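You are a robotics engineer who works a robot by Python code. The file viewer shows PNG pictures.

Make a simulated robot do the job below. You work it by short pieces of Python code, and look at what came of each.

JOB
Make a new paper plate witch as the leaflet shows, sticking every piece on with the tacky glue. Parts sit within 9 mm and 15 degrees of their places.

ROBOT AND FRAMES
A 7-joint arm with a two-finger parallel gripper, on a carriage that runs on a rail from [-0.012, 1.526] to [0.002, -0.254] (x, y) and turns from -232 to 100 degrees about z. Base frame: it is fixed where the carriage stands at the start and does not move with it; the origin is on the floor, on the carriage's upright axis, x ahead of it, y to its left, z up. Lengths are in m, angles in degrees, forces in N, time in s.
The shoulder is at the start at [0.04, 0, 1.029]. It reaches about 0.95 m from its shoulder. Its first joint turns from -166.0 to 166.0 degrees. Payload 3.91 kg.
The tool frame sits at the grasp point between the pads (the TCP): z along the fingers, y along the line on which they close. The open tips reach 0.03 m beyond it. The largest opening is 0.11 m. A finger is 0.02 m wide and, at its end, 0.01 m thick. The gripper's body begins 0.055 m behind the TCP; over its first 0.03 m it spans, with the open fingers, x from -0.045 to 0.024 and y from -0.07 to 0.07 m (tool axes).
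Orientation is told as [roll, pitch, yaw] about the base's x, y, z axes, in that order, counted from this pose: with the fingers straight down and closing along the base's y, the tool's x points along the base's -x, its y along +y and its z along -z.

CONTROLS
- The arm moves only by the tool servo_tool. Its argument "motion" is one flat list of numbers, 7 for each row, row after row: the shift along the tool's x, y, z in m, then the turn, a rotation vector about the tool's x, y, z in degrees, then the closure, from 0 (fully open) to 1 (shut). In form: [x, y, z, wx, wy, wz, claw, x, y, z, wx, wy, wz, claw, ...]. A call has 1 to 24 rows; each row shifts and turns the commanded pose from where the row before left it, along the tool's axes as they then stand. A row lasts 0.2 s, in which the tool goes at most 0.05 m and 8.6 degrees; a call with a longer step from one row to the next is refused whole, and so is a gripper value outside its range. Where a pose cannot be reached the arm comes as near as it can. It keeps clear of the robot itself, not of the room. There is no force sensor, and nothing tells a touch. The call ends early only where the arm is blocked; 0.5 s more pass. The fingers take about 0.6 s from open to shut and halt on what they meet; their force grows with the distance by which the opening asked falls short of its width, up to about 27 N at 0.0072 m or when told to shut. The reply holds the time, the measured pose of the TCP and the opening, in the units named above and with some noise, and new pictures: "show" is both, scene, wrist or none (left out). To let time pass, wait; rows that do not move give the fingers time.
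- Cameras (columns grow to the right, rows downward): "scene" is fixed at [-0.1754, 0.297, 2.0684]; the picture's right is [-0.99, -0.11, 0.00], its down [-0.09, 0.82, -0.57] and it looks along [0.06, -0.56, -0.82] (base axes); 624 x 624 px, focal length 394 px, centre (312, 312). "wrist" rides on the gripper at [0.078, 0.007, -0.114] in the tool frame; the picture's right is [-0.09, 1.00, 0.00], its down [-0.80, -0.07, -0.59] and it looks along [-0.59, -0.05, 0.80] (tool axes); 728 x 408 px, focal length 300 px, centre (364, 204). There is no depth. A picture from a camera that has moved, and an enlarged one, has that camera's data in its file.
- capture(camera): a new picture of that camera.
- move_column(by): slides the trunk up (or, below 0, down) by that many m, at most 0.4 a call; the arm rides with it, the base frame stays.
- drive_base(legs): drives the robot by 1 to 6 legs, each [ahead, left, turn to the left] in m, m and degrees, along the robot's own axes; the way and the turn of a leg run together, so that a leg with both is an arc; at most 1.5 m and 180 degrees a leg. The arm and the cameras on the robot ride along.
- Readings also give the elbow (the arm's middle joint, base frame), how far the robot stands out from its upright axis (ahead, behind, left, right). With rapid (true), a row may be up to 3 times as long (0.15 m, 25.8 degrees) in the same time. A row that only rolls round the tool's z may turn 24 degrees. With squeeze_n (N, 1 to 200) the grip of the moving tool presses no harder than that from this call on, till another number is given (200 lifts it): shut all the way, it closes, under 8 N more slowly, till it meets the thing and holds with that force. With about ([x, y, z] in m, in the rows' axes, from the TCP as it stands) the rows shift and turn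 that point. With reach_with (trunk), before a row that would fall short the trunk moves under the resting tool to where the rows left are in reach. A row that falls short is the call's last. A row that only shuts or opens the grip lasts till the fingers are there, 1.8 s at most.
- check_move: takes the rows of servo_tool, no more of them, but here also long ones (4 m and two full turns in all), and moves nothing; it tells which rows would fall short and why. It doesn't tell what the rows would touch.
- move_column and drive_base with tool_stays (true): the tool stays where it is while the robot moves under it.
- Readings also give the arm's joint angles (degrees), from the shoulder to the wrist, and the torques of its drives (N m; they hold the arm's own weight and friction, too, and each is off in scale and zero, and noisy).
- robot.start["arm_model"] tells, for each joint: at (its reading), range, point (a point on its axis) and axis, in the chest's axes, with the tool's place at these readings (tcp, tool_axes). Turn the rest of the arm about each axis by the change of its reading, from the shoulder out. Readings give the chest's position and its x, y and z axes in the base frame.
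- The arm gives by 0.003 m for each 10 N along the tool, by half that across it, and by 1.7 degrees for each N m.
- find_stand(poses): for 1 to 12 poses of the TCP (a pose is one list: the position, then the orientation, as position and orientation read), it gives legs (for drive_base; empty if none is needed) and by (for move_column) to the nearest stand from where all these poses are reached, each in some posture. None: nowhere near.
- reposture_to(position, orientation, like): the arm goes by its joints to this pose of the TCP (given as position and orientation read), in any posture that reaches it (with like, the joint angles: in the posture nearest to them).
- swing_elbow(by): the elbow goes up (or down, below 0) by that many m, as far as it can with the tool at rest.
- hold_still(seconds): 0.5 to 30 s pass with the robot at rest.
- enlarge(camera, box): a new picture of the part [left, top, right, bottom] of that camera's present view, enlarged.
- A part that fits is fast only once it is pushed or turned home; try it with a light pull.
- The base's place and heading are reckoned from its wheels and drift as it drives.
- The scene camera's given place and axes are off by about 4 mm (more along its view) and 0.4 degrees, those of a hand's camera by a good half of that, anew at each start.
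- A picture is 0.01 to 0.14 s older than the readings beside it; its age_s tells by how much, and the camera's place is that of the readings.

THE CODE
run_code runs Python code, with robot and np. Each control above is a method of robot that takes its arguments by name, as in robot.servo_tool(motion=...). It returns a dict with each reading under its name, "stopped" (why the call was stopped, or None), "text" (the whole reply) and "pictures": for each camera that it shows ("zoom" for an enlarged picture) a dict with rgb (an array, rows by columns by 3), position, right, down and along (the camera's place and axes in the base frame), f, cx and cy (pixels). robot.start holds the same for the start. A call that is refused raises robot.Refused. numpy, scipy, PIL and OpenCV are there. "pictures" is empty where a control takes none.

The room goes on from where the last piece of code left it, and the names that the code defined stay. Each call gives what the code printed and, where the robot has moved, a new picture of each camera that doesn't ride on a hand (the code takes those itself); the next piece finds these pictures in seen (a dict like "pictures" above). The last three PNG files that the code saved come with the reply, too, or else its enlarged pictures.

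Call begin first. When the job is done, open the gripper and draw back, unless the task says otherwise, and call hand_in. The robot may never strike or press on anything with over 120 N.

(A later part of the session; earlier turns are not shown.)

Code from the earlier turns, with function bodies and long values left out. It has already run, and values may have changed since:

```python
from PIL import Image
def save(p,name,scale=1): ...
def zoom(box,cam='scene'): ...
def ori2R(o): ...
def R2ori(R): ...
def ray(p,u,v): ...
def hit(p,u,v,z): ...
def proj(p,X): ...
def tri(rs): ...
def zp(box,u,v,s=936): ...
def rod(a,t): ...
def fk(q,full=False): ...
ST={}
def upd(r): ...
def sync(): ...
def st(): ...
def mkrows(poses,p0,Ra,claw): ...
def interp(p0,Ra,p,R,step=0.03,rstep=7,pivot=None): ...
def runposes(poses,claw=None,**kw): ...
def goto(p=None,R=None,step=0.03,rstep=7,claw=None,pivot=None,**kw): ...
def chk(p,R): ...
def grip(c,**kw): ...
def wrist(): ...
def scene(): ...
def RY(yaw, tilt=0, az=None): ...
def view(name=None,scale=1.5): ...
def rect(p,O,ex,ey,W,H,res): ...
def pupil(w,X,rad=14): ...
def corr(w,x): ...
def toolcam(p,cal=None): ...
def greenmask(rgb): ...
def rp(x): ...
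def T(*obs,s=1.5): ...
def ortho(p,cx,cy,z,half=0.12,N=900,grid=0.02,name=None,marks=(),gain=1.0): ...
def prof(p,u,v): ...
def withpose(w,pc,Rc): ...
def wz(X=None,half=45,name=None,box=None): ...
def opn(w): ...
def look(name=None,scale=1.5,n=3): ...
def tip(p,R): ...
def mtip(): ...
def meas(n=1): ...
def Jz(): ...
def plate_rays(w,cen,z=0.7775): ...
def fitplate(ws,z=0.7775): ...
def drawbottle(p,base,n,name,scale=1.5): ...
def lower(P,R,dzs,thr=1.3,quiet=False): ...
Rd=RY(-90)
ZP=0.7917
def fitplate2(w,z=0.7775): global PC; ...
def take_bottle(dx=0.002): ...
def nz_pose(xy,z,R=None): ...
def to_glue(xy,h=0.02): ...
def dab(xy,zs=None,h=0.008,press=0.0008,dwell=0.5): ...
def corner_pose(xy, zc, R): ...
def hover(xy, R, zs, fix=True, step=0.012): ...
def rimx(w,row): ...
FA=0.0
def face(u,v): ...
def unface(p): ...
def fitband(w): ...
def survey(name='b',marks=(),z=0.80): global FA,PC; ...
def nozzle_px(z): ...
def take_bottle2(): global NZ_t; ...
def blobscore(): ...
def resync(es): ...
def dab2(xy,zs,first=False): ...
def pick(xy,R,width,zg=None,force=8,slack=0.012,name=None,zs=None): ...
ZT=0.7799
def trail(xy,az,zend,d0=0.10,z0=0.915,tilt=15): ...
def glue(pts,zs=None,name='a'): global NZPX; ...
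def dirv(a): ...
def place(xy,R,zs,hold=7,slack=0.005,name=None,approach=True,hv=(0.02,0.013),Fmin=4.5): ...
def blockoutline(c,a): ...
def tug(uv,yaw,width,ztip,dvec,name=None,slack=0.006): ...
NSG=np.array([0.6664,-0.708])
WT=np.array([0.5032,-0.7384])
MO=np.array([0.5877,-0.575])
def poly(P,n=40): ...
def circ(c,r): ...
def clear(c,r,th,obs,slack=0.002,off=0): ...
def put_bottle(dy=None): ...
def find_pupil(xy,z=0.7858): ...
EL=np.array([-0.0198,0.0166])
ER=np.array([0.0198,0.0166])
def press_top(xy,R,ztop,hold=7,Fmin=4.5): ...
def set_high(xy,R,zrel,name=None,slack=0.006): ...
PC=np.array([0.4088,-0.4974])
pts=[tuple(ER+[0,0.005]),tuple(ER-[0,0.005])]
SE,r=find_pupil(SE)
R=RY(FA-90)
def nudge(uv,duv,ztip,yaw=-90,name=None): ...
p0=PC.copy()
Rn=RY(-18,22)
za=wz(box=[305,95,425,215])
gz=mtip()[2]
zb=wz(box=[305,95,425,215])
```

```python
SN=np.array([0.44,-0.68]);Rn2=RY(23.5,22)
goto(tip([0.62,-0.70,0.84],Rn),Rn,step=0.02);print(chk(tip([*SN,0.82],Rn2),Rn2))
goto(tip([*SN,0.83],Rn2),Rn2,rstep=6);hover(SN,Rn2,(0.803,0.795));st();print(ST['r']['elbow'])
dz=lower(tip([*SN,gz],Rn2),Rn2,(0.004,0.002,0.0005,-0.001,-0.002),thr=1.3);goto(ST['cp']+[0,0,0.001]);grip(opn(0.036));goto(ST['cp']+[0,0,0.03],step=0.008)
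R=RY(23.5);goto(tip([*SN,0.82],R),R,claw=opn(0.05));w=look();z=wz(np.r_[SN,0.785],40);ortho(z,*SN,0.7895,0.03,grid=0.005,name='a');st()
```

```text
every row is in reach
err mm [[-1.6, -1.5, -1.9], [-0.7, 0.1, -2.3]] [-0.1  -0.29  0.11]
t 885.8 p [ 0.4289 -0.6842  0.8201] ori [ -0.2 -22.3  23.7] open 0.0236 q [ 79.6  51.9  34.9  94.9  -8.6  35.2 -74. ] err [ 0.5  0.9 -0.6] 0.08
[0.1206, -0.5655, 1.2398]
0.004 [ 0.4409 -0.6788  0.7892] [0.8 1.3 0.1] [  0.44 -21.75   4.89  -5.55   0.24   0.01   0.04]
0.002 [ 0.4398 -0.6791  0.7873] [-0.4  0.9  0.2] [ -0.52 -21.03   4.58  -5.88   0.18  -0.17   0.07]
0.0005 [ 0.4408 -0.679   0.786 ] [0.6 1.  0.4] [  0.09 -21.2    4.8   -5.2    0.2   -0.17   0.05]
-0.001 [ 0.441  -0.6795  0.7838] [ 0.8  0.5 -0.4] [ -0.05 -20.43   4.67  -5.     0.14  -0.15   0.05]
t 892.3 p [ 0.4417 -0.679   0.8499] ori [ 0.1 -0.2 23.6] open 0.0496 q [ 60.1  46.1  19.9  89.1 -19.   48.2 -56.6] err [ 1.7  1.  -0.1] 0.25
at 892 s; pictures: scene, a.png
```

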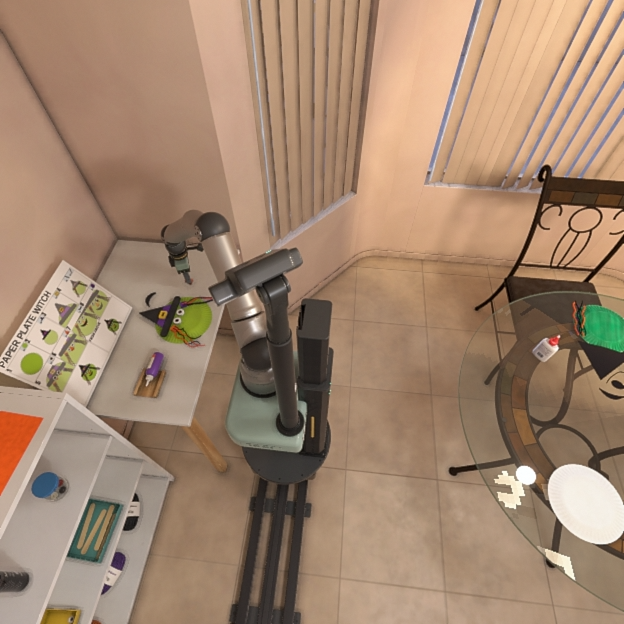

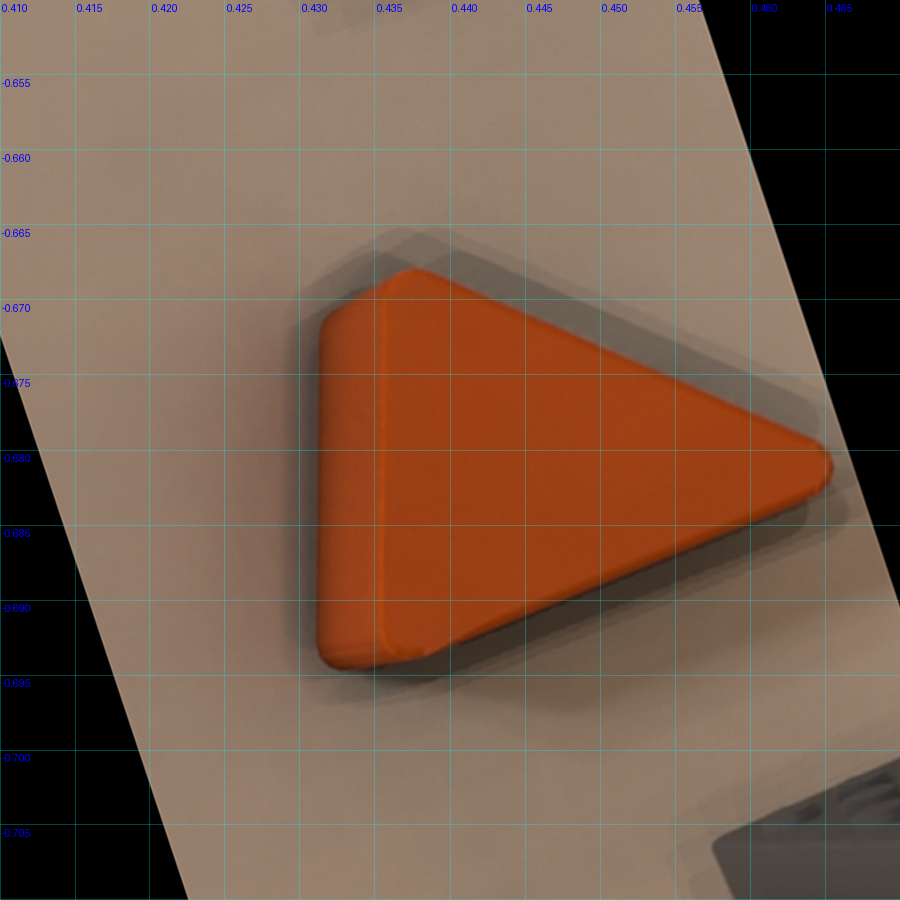

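```python
SN=np.array([0.4413,-0.6793])
goto(ST['cp']+[0,0,0.04]);w=survey(None)
pts=[(0,-0.0145),(0,-0.0245)]
glue(pts);w=survey('b',z=0.7915,marks=pts)
goto([0.45,-0.62,0.90],RY(-30),rstep=8)
zb=pick(SN,RY(22.8),0.024,zg=ZT+0.0035,force=8,name='c');assert 0.022<ST['open']<0.026
o=look();NOSE=np.array([(0,-0.0005),(0.013,-0.0307),(-0.013,-0.0307),(0,-0.0005)])
```

```text
plate (array([ 0.4145, -0.4972,  0.1101]), 42, np.float64(0.0001)) FA 0.1 band top v 0.0909 15
nozzle px 356.1 118.0 [ 0.0594 -0.0004  0.0836] [ 0.4538 -0.2003  0.8064] open 0.0374
dab [-0.     -0.0145] t 911.3 [2.7 0.9 0.1] [(0.003, 1300, np.float64(0.0), np.float64(-0.0))]
dab [-0.     -0.0245] t 914.0 [-0.7  1.1  0. ] [(0.003, 1258, np.float64(0.3), np.float64(-0.3))]
plate (array([ 0.4151, -0.4977,  0.11  ]), 44, np.float64(9e-05)) FA 0.19 band top v 0.0907 15
err mm [[-1.7, -1.3, 0.7], [-1.1, -1.3, 1.3]] [ 0.15  0.03 -0.31]
grasp [ 0.4425 -0.6783  0.7811] open 0.0235 t 932.7
open 0.0235
at 934 s; pictures: scene, a.png, b.png, c.png
```

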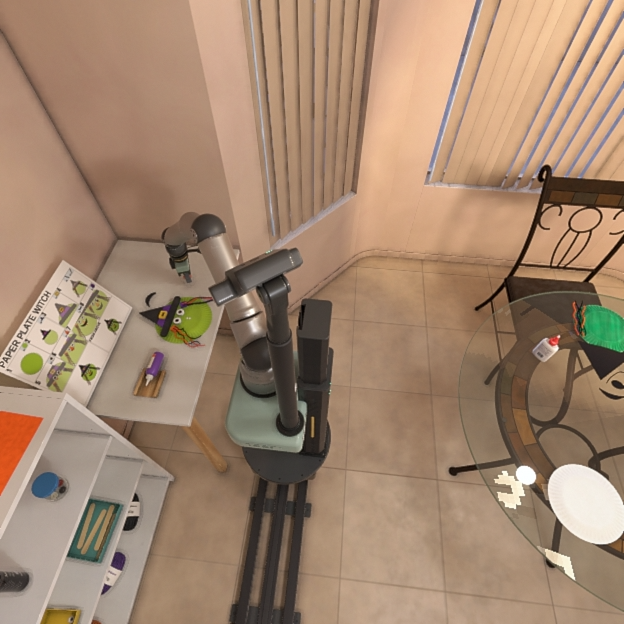

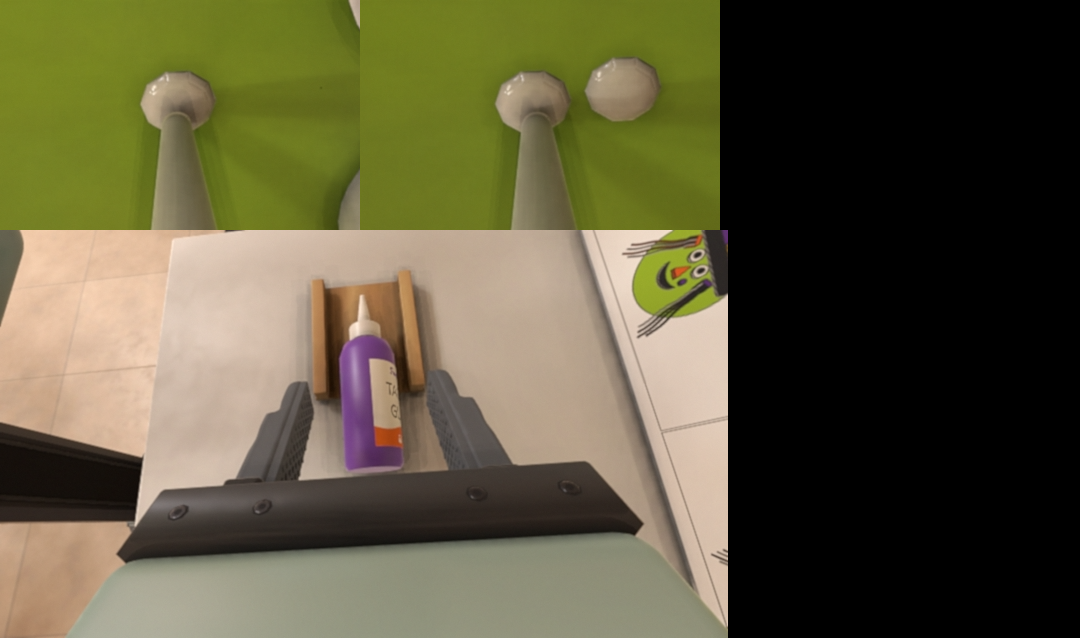

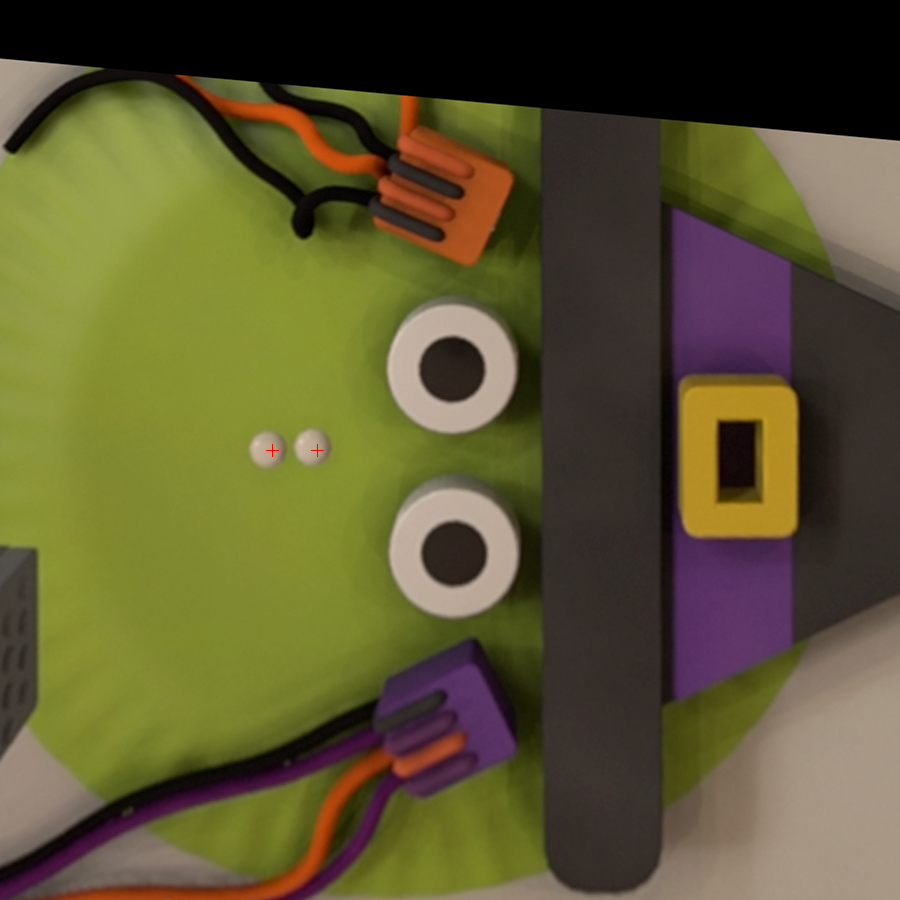

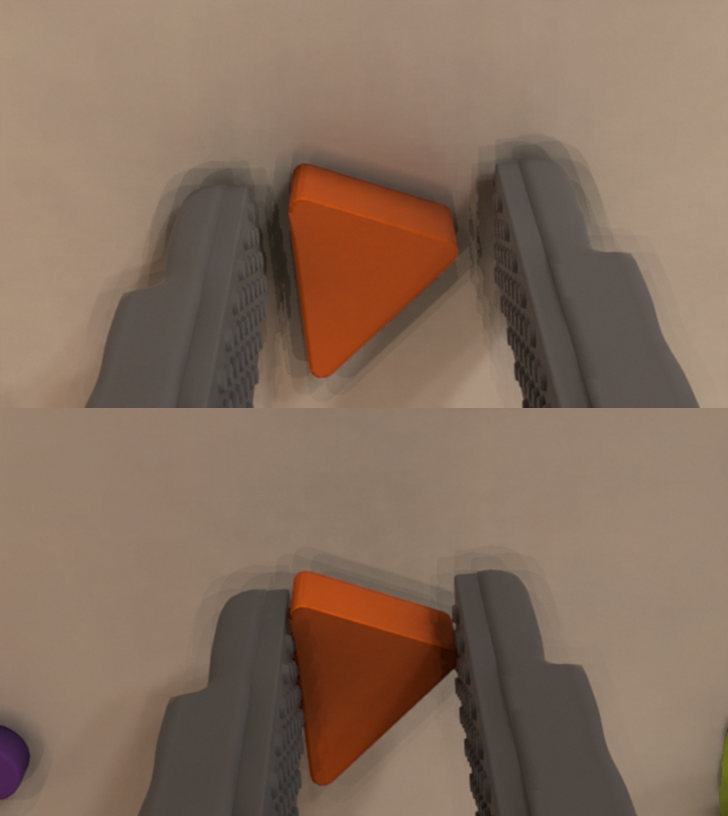

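```python
ST['gz']=0.7823
place(face(-0.0017,-0.0245),RY(FA+23),ZP,name='a');T_N=ST['t']-10
goto(ST['cp']+[0,0,0.04]);w=survey('b',z=0.802,marks=[NOSE])
```

```text
err mm [[-0.4, -0.4, -2.0], [-0.4, -0.7, -3.8]] [-0.    0.02  0.32]
above [-0.0012 -0.0256] 0.798 zc 0.7941 [  0.16 -16.2    1.13  -4.94  -0.07   0.04   0.04]
   0.0015 0.7966 F -1.4 t 939.4
   0 0.7958 F -0.2 t 940.0
   -0.001 0.7958 F 3.3 t 940.2
   -0.002 0.7957 F 5.5 t 940.5
pressed [-0.0016 -0.0246] t 947.5
open 0.0235 0.0283
plate (array([ 0.4153, -0.4973,  0.1101]), 43, np.float64(9e-05)) FA 0.16 band top v 0.0909 15
at 955 s; pictures: scene, a.png, b.png
```

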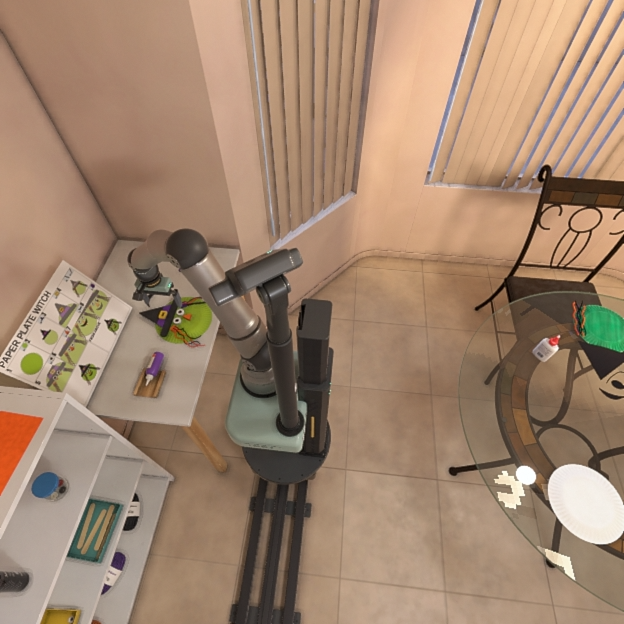

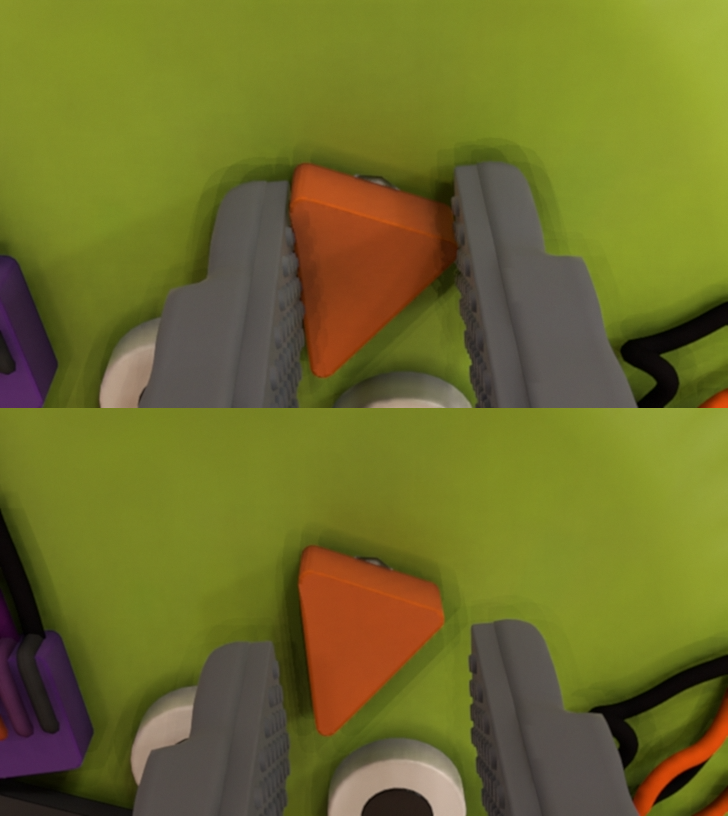

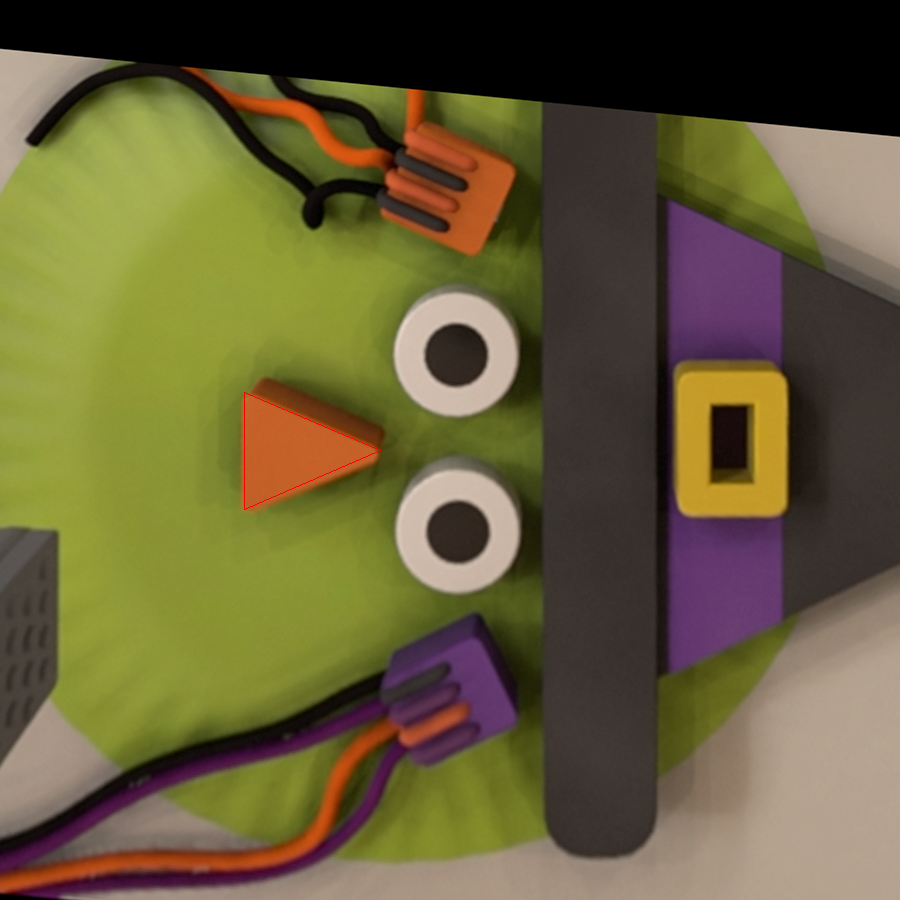

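```python
goto(tip([*MO,0.83],RY(-92)),RY(-92),claw=opn(0.07));w=look();z=wz(np.r_[MO,0.785],70);ortho(z,*MO,0.7858,0.05,grid=0.005,name='c',gain=1.5)
upd(robot.hold_still(seconds=25))
p0=PC.copy();nudge((0,-0.0437),np.array([0,0.006]),ZP+0.004);w=survey('b',z=0.802,marks=[NOSE]);print('plate moved',((PC-p0)*1000).round(1))
```

```text
err mm [[1.3, 0.1, 0.6], [0.9, -0.2, 1.2]] [-0.12 -0.04 -0.16]
hand [ 6.9  0.  -0.9] z 0.7967 t 990.4
plate (array([ 0.4187, -0.4964,  0.1099]), 43, np.float64(7e-05)) FA 0.32 band top v 0.0906 15
plate moved [3.4 0.9]
at 991 s; pictures: scene, c.png, b.png
```

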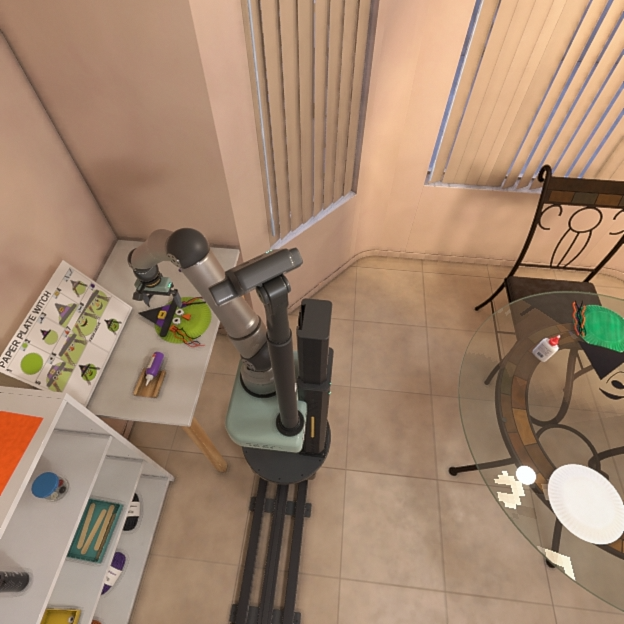

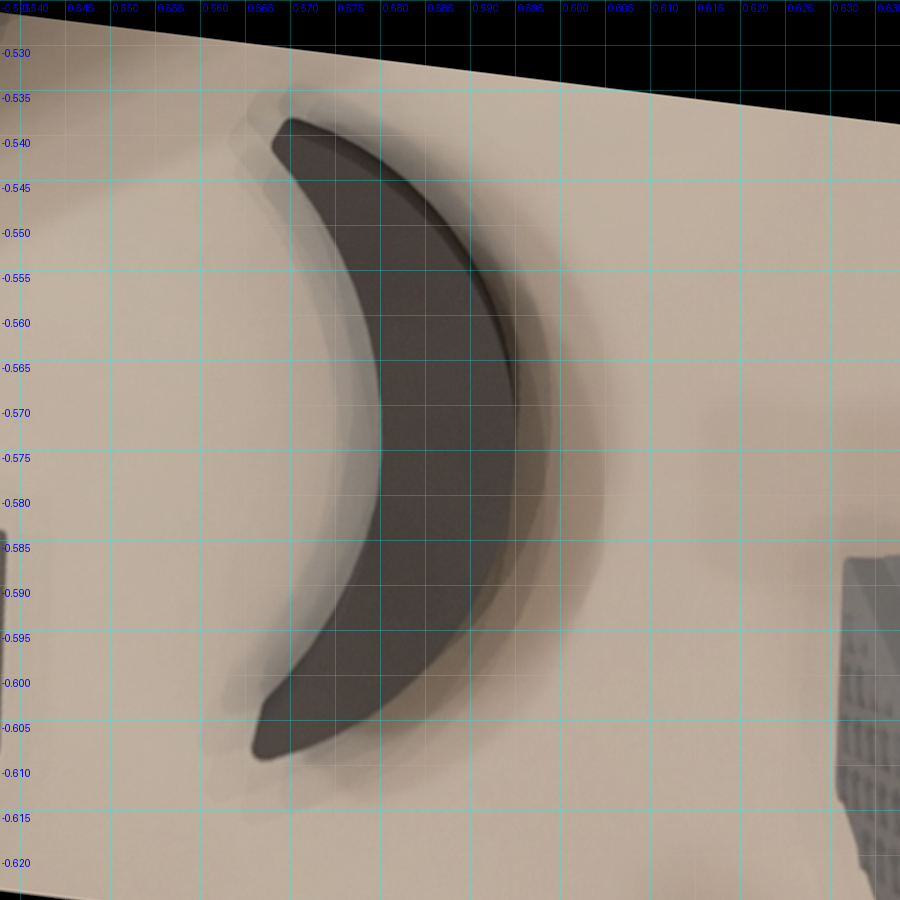

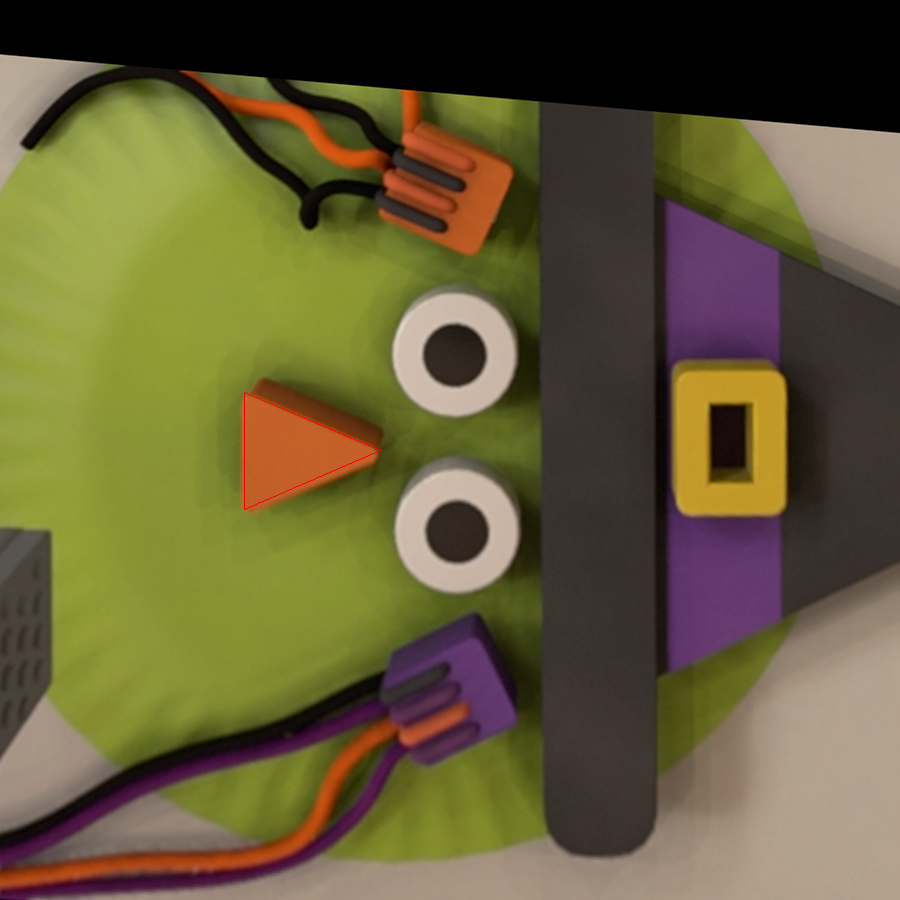

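```python
w=survey('b',marks=[(0.008,-0.0543),(-0.008,-0.0543),(0.0285,-0.0169),(0.034,-0.0344),(-0.034,-0.0344)])
save(w,'a.png',1.5)
import os;print(sorted(os.listdir('.')))
```

```text
plate (array([ 0.4186, -0.4965,  0.1098]), 40, np.float64(8e-05)) FA 0.39 band top v 0.0907 15
['.link', '.mark', '.new', '.shown', 'a.png', 'b.png', 'c.png', 'now.json', 'pics', 'printed.txt']
at 992 s; pictures: scene, b.png, a.png
```

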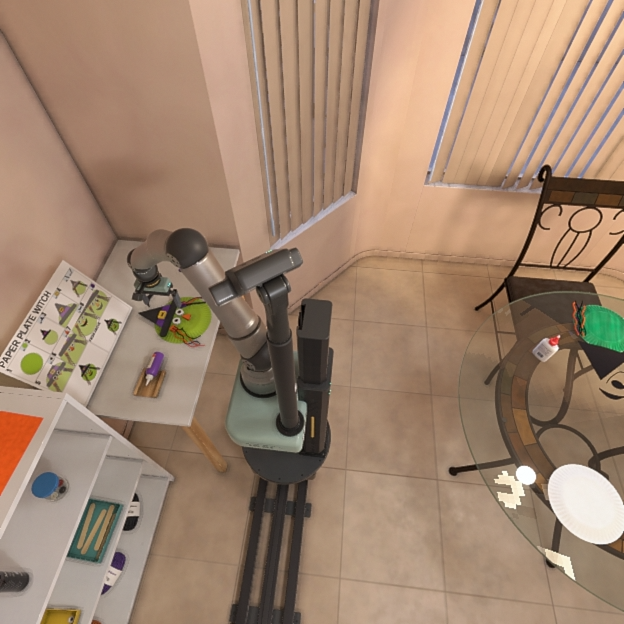

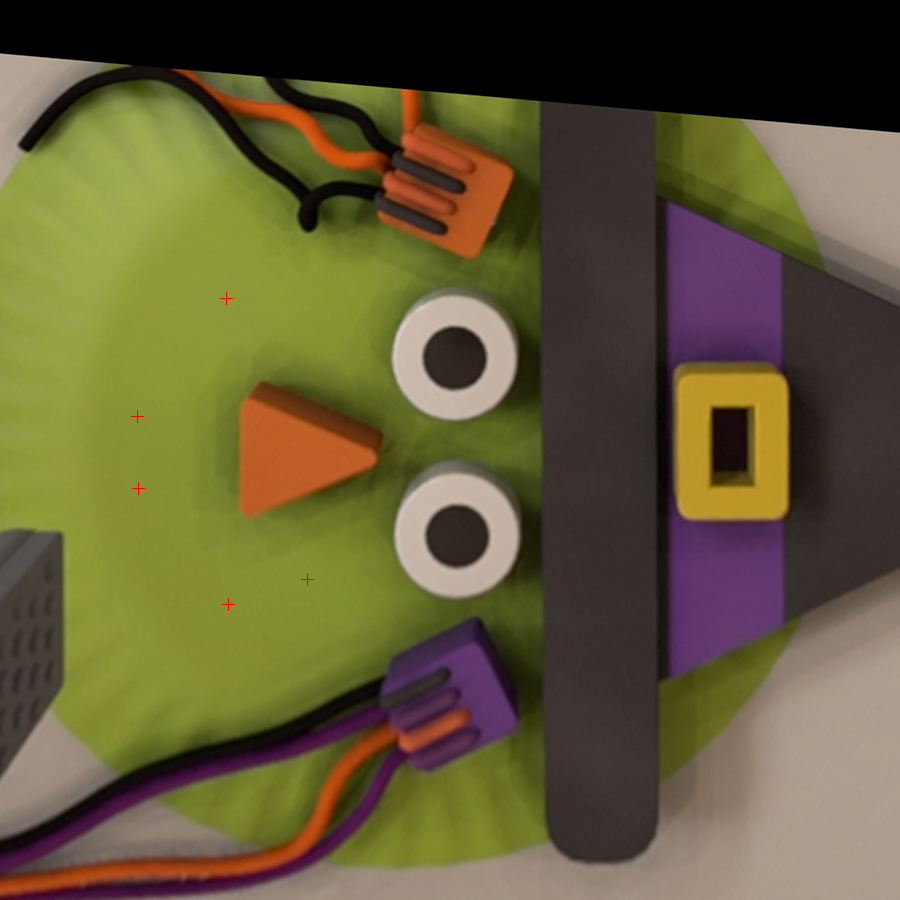

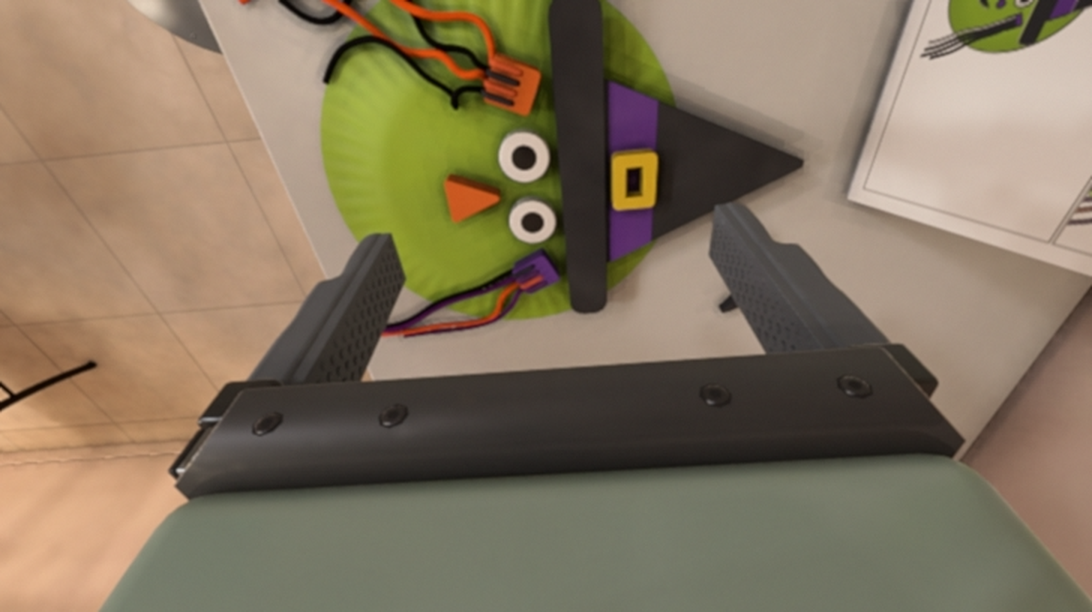

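```python
Rm=RY(-91.7)
goto(tip([MO[0]-0.0,MO[1]-0.03,0.86],Rm),Rm,claw=opn(0.07),step=0.035)
w=look();z_=wz(np.r_[MO,0.785],60)
ortho(z_,MO[0],MO[1],0.786,0.05,name='b',gain=1.6,grid=0.01,marks=[MO])
save(w,'a.png',1.5)
st();print(ST['r']['text'] if 'text' in ST['r'] else '')
print(chk(tip([*face(0,-0.0545),0.83],RY(FA+90)),RY(FA+90)))
```

```text
t 993.6 p [ 0.5888 -0.6052  0.8903] ori [ -0.2   0.2 -91.9] open 0.0697 q [30.5 50.9 -3.5 68.9  3.2 60.7 57.7] err [ 1.1 -0.2  0.3] 0.35
t: 993.6
position: [0.5888, -0.6052, 0.8903]
orientation: [-0.2, 0.2, -91.9]
opening: 0.0697
joint angles: [30.5, 50.9, -3.5, 68.9, 3.2, 60.7, 57.7]
joint torques: [-0.41, -24.58, -0.42, -7.44, 0.06, 0.0, 0.12]
elbow: [0.3186, -0.4234, 1.2401]
joints allow a turn about the tool's z of: [140.0, -260.0]
trunk travel left (down, up): [-0.474, 0.116]
robot x, y, heading: [0.0035, -0.2573, 0.1]
stands out: [0.645, 0.209, 1.995, 0.403]
chest position: [0.0011, -0.2587, 1.0299]
chest axes: [[1.0, 0.0, 0.0002], [0.0, 1.0, -0.0002], [-0.0002, 0.0002, 1.0]]
every row is in reach
at 994 s; pictures: scene, b.png, a.png
```

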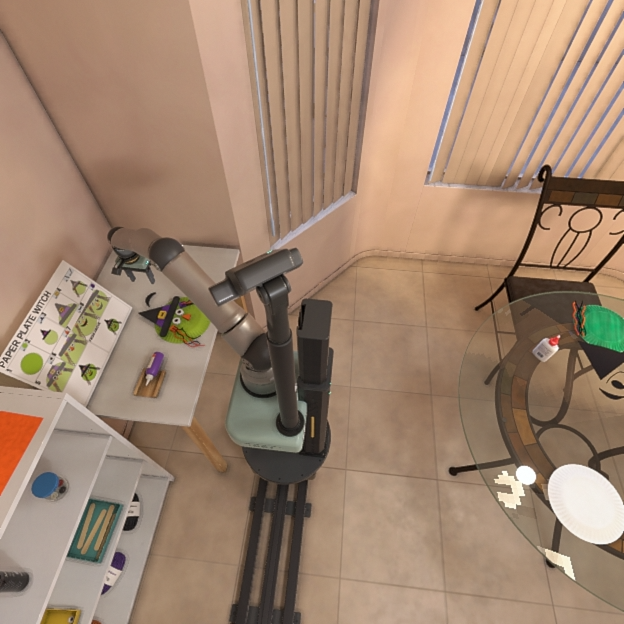

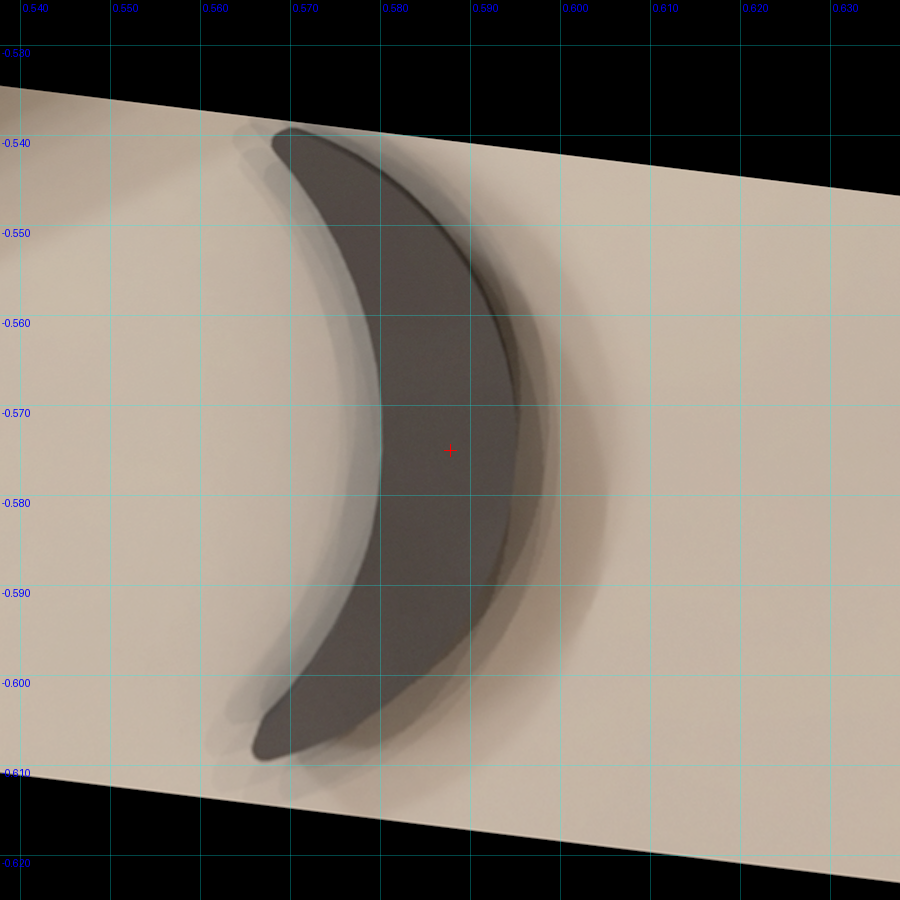

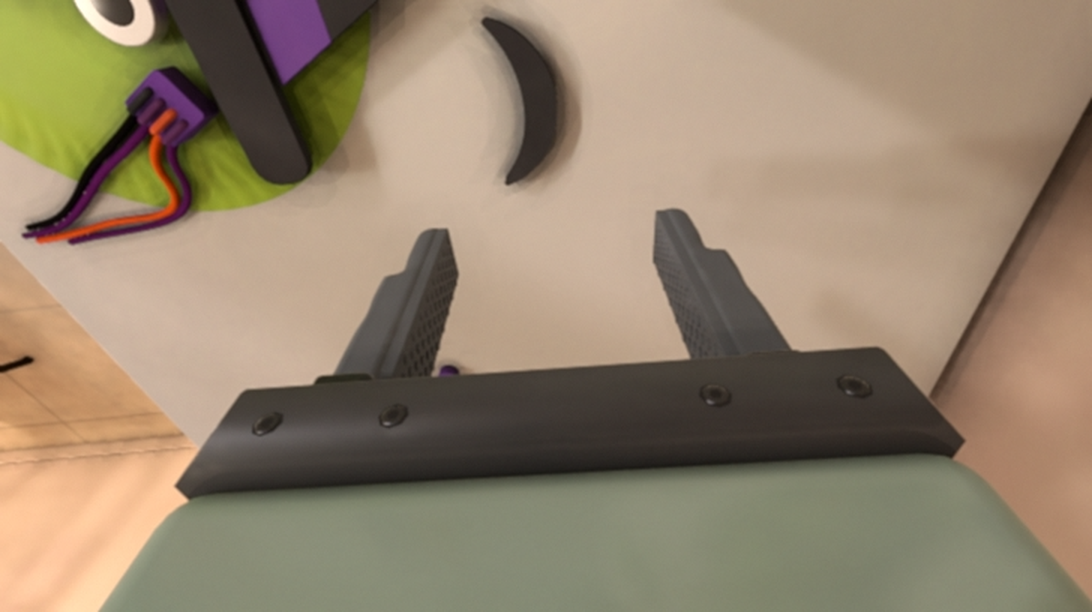

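```python
goto([0.47,-0.45,0.94],Rd,step=0.035)
glue([(0.008,-0.0543),(-0.008,-0.0543)])
print('after glue',ST['t'],ST['open'])
goto([0.46,-0.36,0.93],RY(-90,-15),rstep=8,step=0.04)
goto([0.54,-0.53,0.90],Rm,rstep=8,step=0.045,claw=opn(0.028))
zb=pick(MO,Rm,0.016,zg=ZT+0.003,force=8,slack=0.012,name='b')
st()
```

```text
nozzle px 356.4 116.0 [ 0.0597 -0.0003  0.0826] [ 0.4536 -0.2019  0.8064] open 0.0374
dab [ 0.008  -0.0543] t 1009.2 [-0.5  0.8  0.3] [(0.003, 1021, np.float64(0.6), np.float64(0.1))]
dab [-0.008  -0.0543] t 1012.2 [-0.9 -1.2  0.6] [(0.003, 1092, np.float64(0.4), np.float64(-0.2))]
after glue 1020.7 0.0603
err mm [[0.6, -1.7, -1.7], [0.9, -1.4, 0.2]] [0.35 0.15 0.  ]
grasp [ 0.5884 -0.5746  0.7826] open 0.0157 t 1029.3
open 0.0157
t 1030.3 p [ 0.5865 -0.5733  0.838 ] ori [  0.   -0.1 -91.8] open 0.0157 q [26.2 52.1 -6.3 76.1  6.1 52.1 57.9] err [-1.2  1.7  0.1] 0.14
at 1030 s; pictures: scene, a.png, b.png
```

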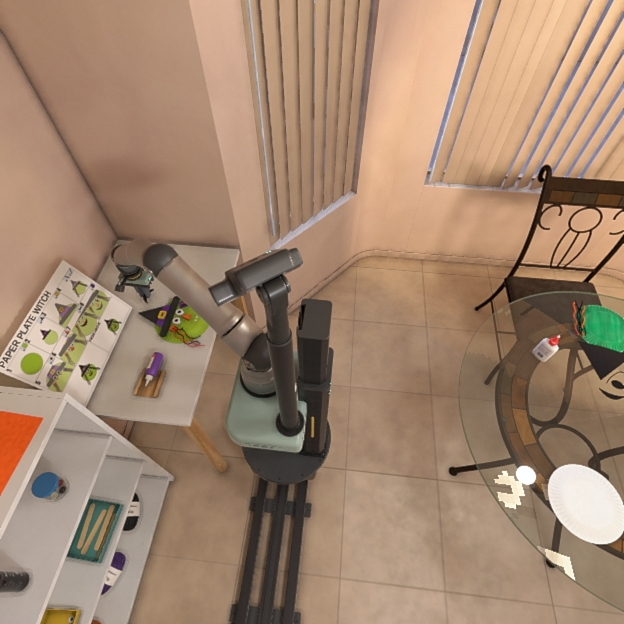

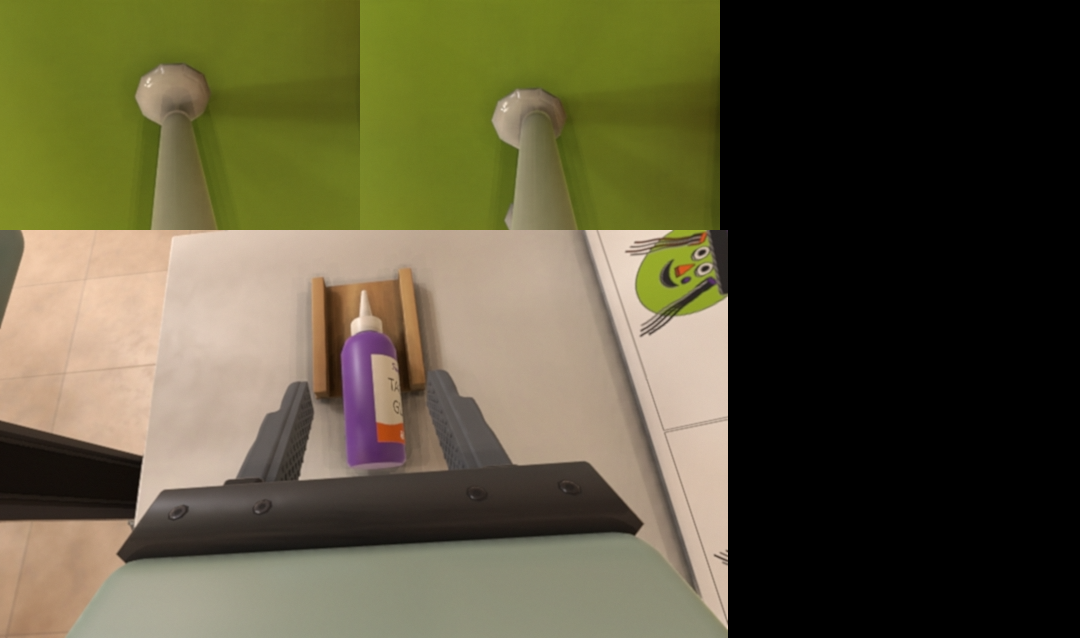

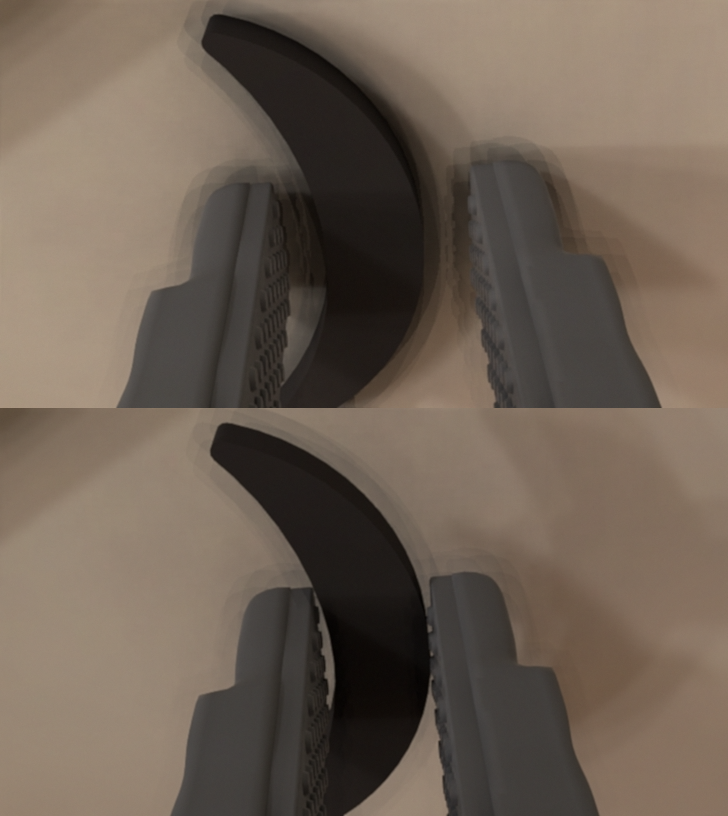

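```python
xy=face(0,-0.0545);Rp=RY(FA+90)
P0=ST['cp'].copy();P1=P0+[0,0,0.03];P2=tip([*((P0[:2]+xy)/2),0.85],RY(0));P3=tip([*xy,0.83],Rp)
runposes(interp(P0,ST['cR'],P1,ST['cR'],0.02,8)+interp(P1,ST['cR'],P2,RY(0),0.03,8.3)+interp(P2,RY(0),P3,Rp,0.03,8.3))
st()
assert np.linalg.norm(ST['p']-ST['cp'])<0.006 and ST['open']>0.013
place(xy,Rp,ZP,name='a',approach=False,hv=(0.022,0.016))
st()
```

```text
t 1036.3 p [ 0.3641 -0.4962  0.8609] ori [-0.1  0.2 90.2] open 0.0157 q [ 68.4  29.   37.3 126.6 -32.1  33.6 -97.5] err [-0.   0.7  0.9] 0.29
err mm [[-0.6, 0.8, -1.6], [-1.0, 1.6, -1.5]] [-0.08 -0.1  -0.26]
above [-0.0004 -0.0549] 0.7998 zc 0.7944 [ -0.14 -15.74   2.66  -4.22  -0.04  -0.03   0.12]
   0.0015 0.7968 F 0.8 t 1039.0
   0 0.7944 F -0.1 t 1039.5
   -0.001 0.7941 F 3.0 t 1039.9
   -0.002 0.7938 F 5.3 t 1040.5
pressed [ 0.0003 -0.0547] t 1047.5
open 0.0157 0.0212
t 1051.1 p [ 0.364  -0.4969  0.856 ] ori [-0.3  0.1 90.8] open 0.0212 q [ 67.8  29.6  36.6 126.3 -32.5  33.2 -97.7] err [-0.1 -0.   1.6] 0.52
at 1051 s; pictures: scene, a.png
```

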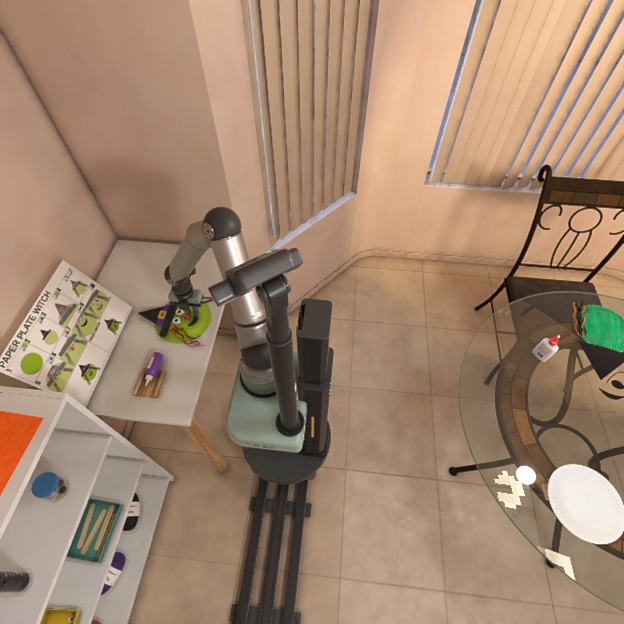

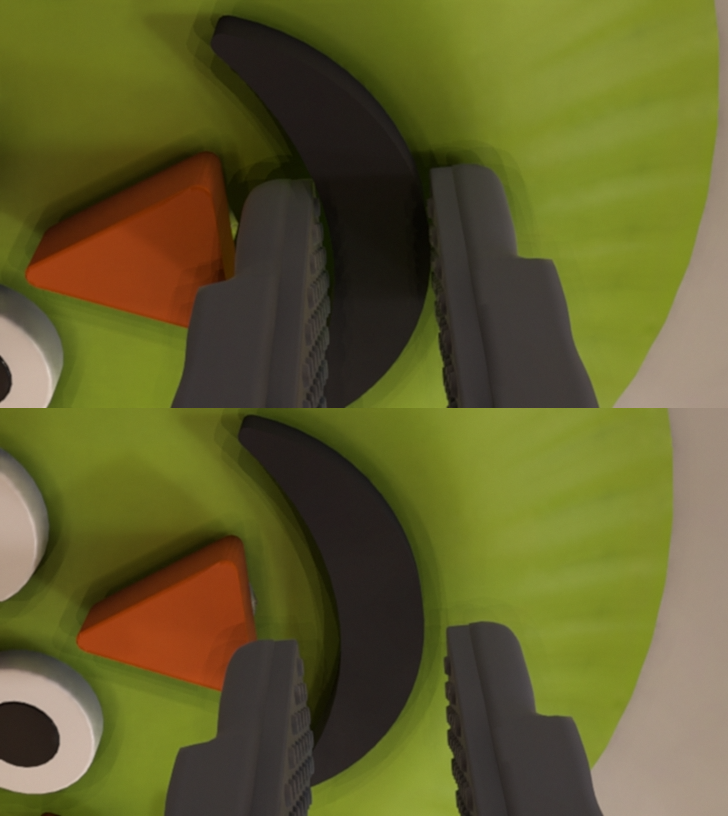

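```python
goto([0.40,-0.49,0.92],RY(0),rstep=8.3)
w=survey('b',marks=[(0,-0.055),(0.0285,-0.0169),(0.034,-0.0344),(-0.034,-0.0344)],z=0.80)
goto(tip([WT[0],WT[1]-0.02,0.84],Rd),Rd,claw=opn(0.05),step=0.035)
w=look();z_=wz(np.r_[WT,0.783],30);save(z_,'a.png',1.2)
ortho(z_,WT[0],WT[1],0.785,0.025,name='c',gain=1.4,grid=0.005,marks=[WT,circ(WT,0.007)],N=600)
st()
```

```text
plate (array([ 0.4178, -0.4973,  0.1097]), 43, np.float64(8e-05)) FA 0.33 band top v 0.0906 15
t 1059.0 p [ 0.5048 -0.7571  0.8714] ori [ -0.1   0.1 -89.8] open 0.0501 q [47.3 57.8  0.3 58.3 -0.3 64.1 42.7] err [1.6 1.3 1.4] 0.25
at 1059 s; pictures: scene, b.png, a.png, c.png
```

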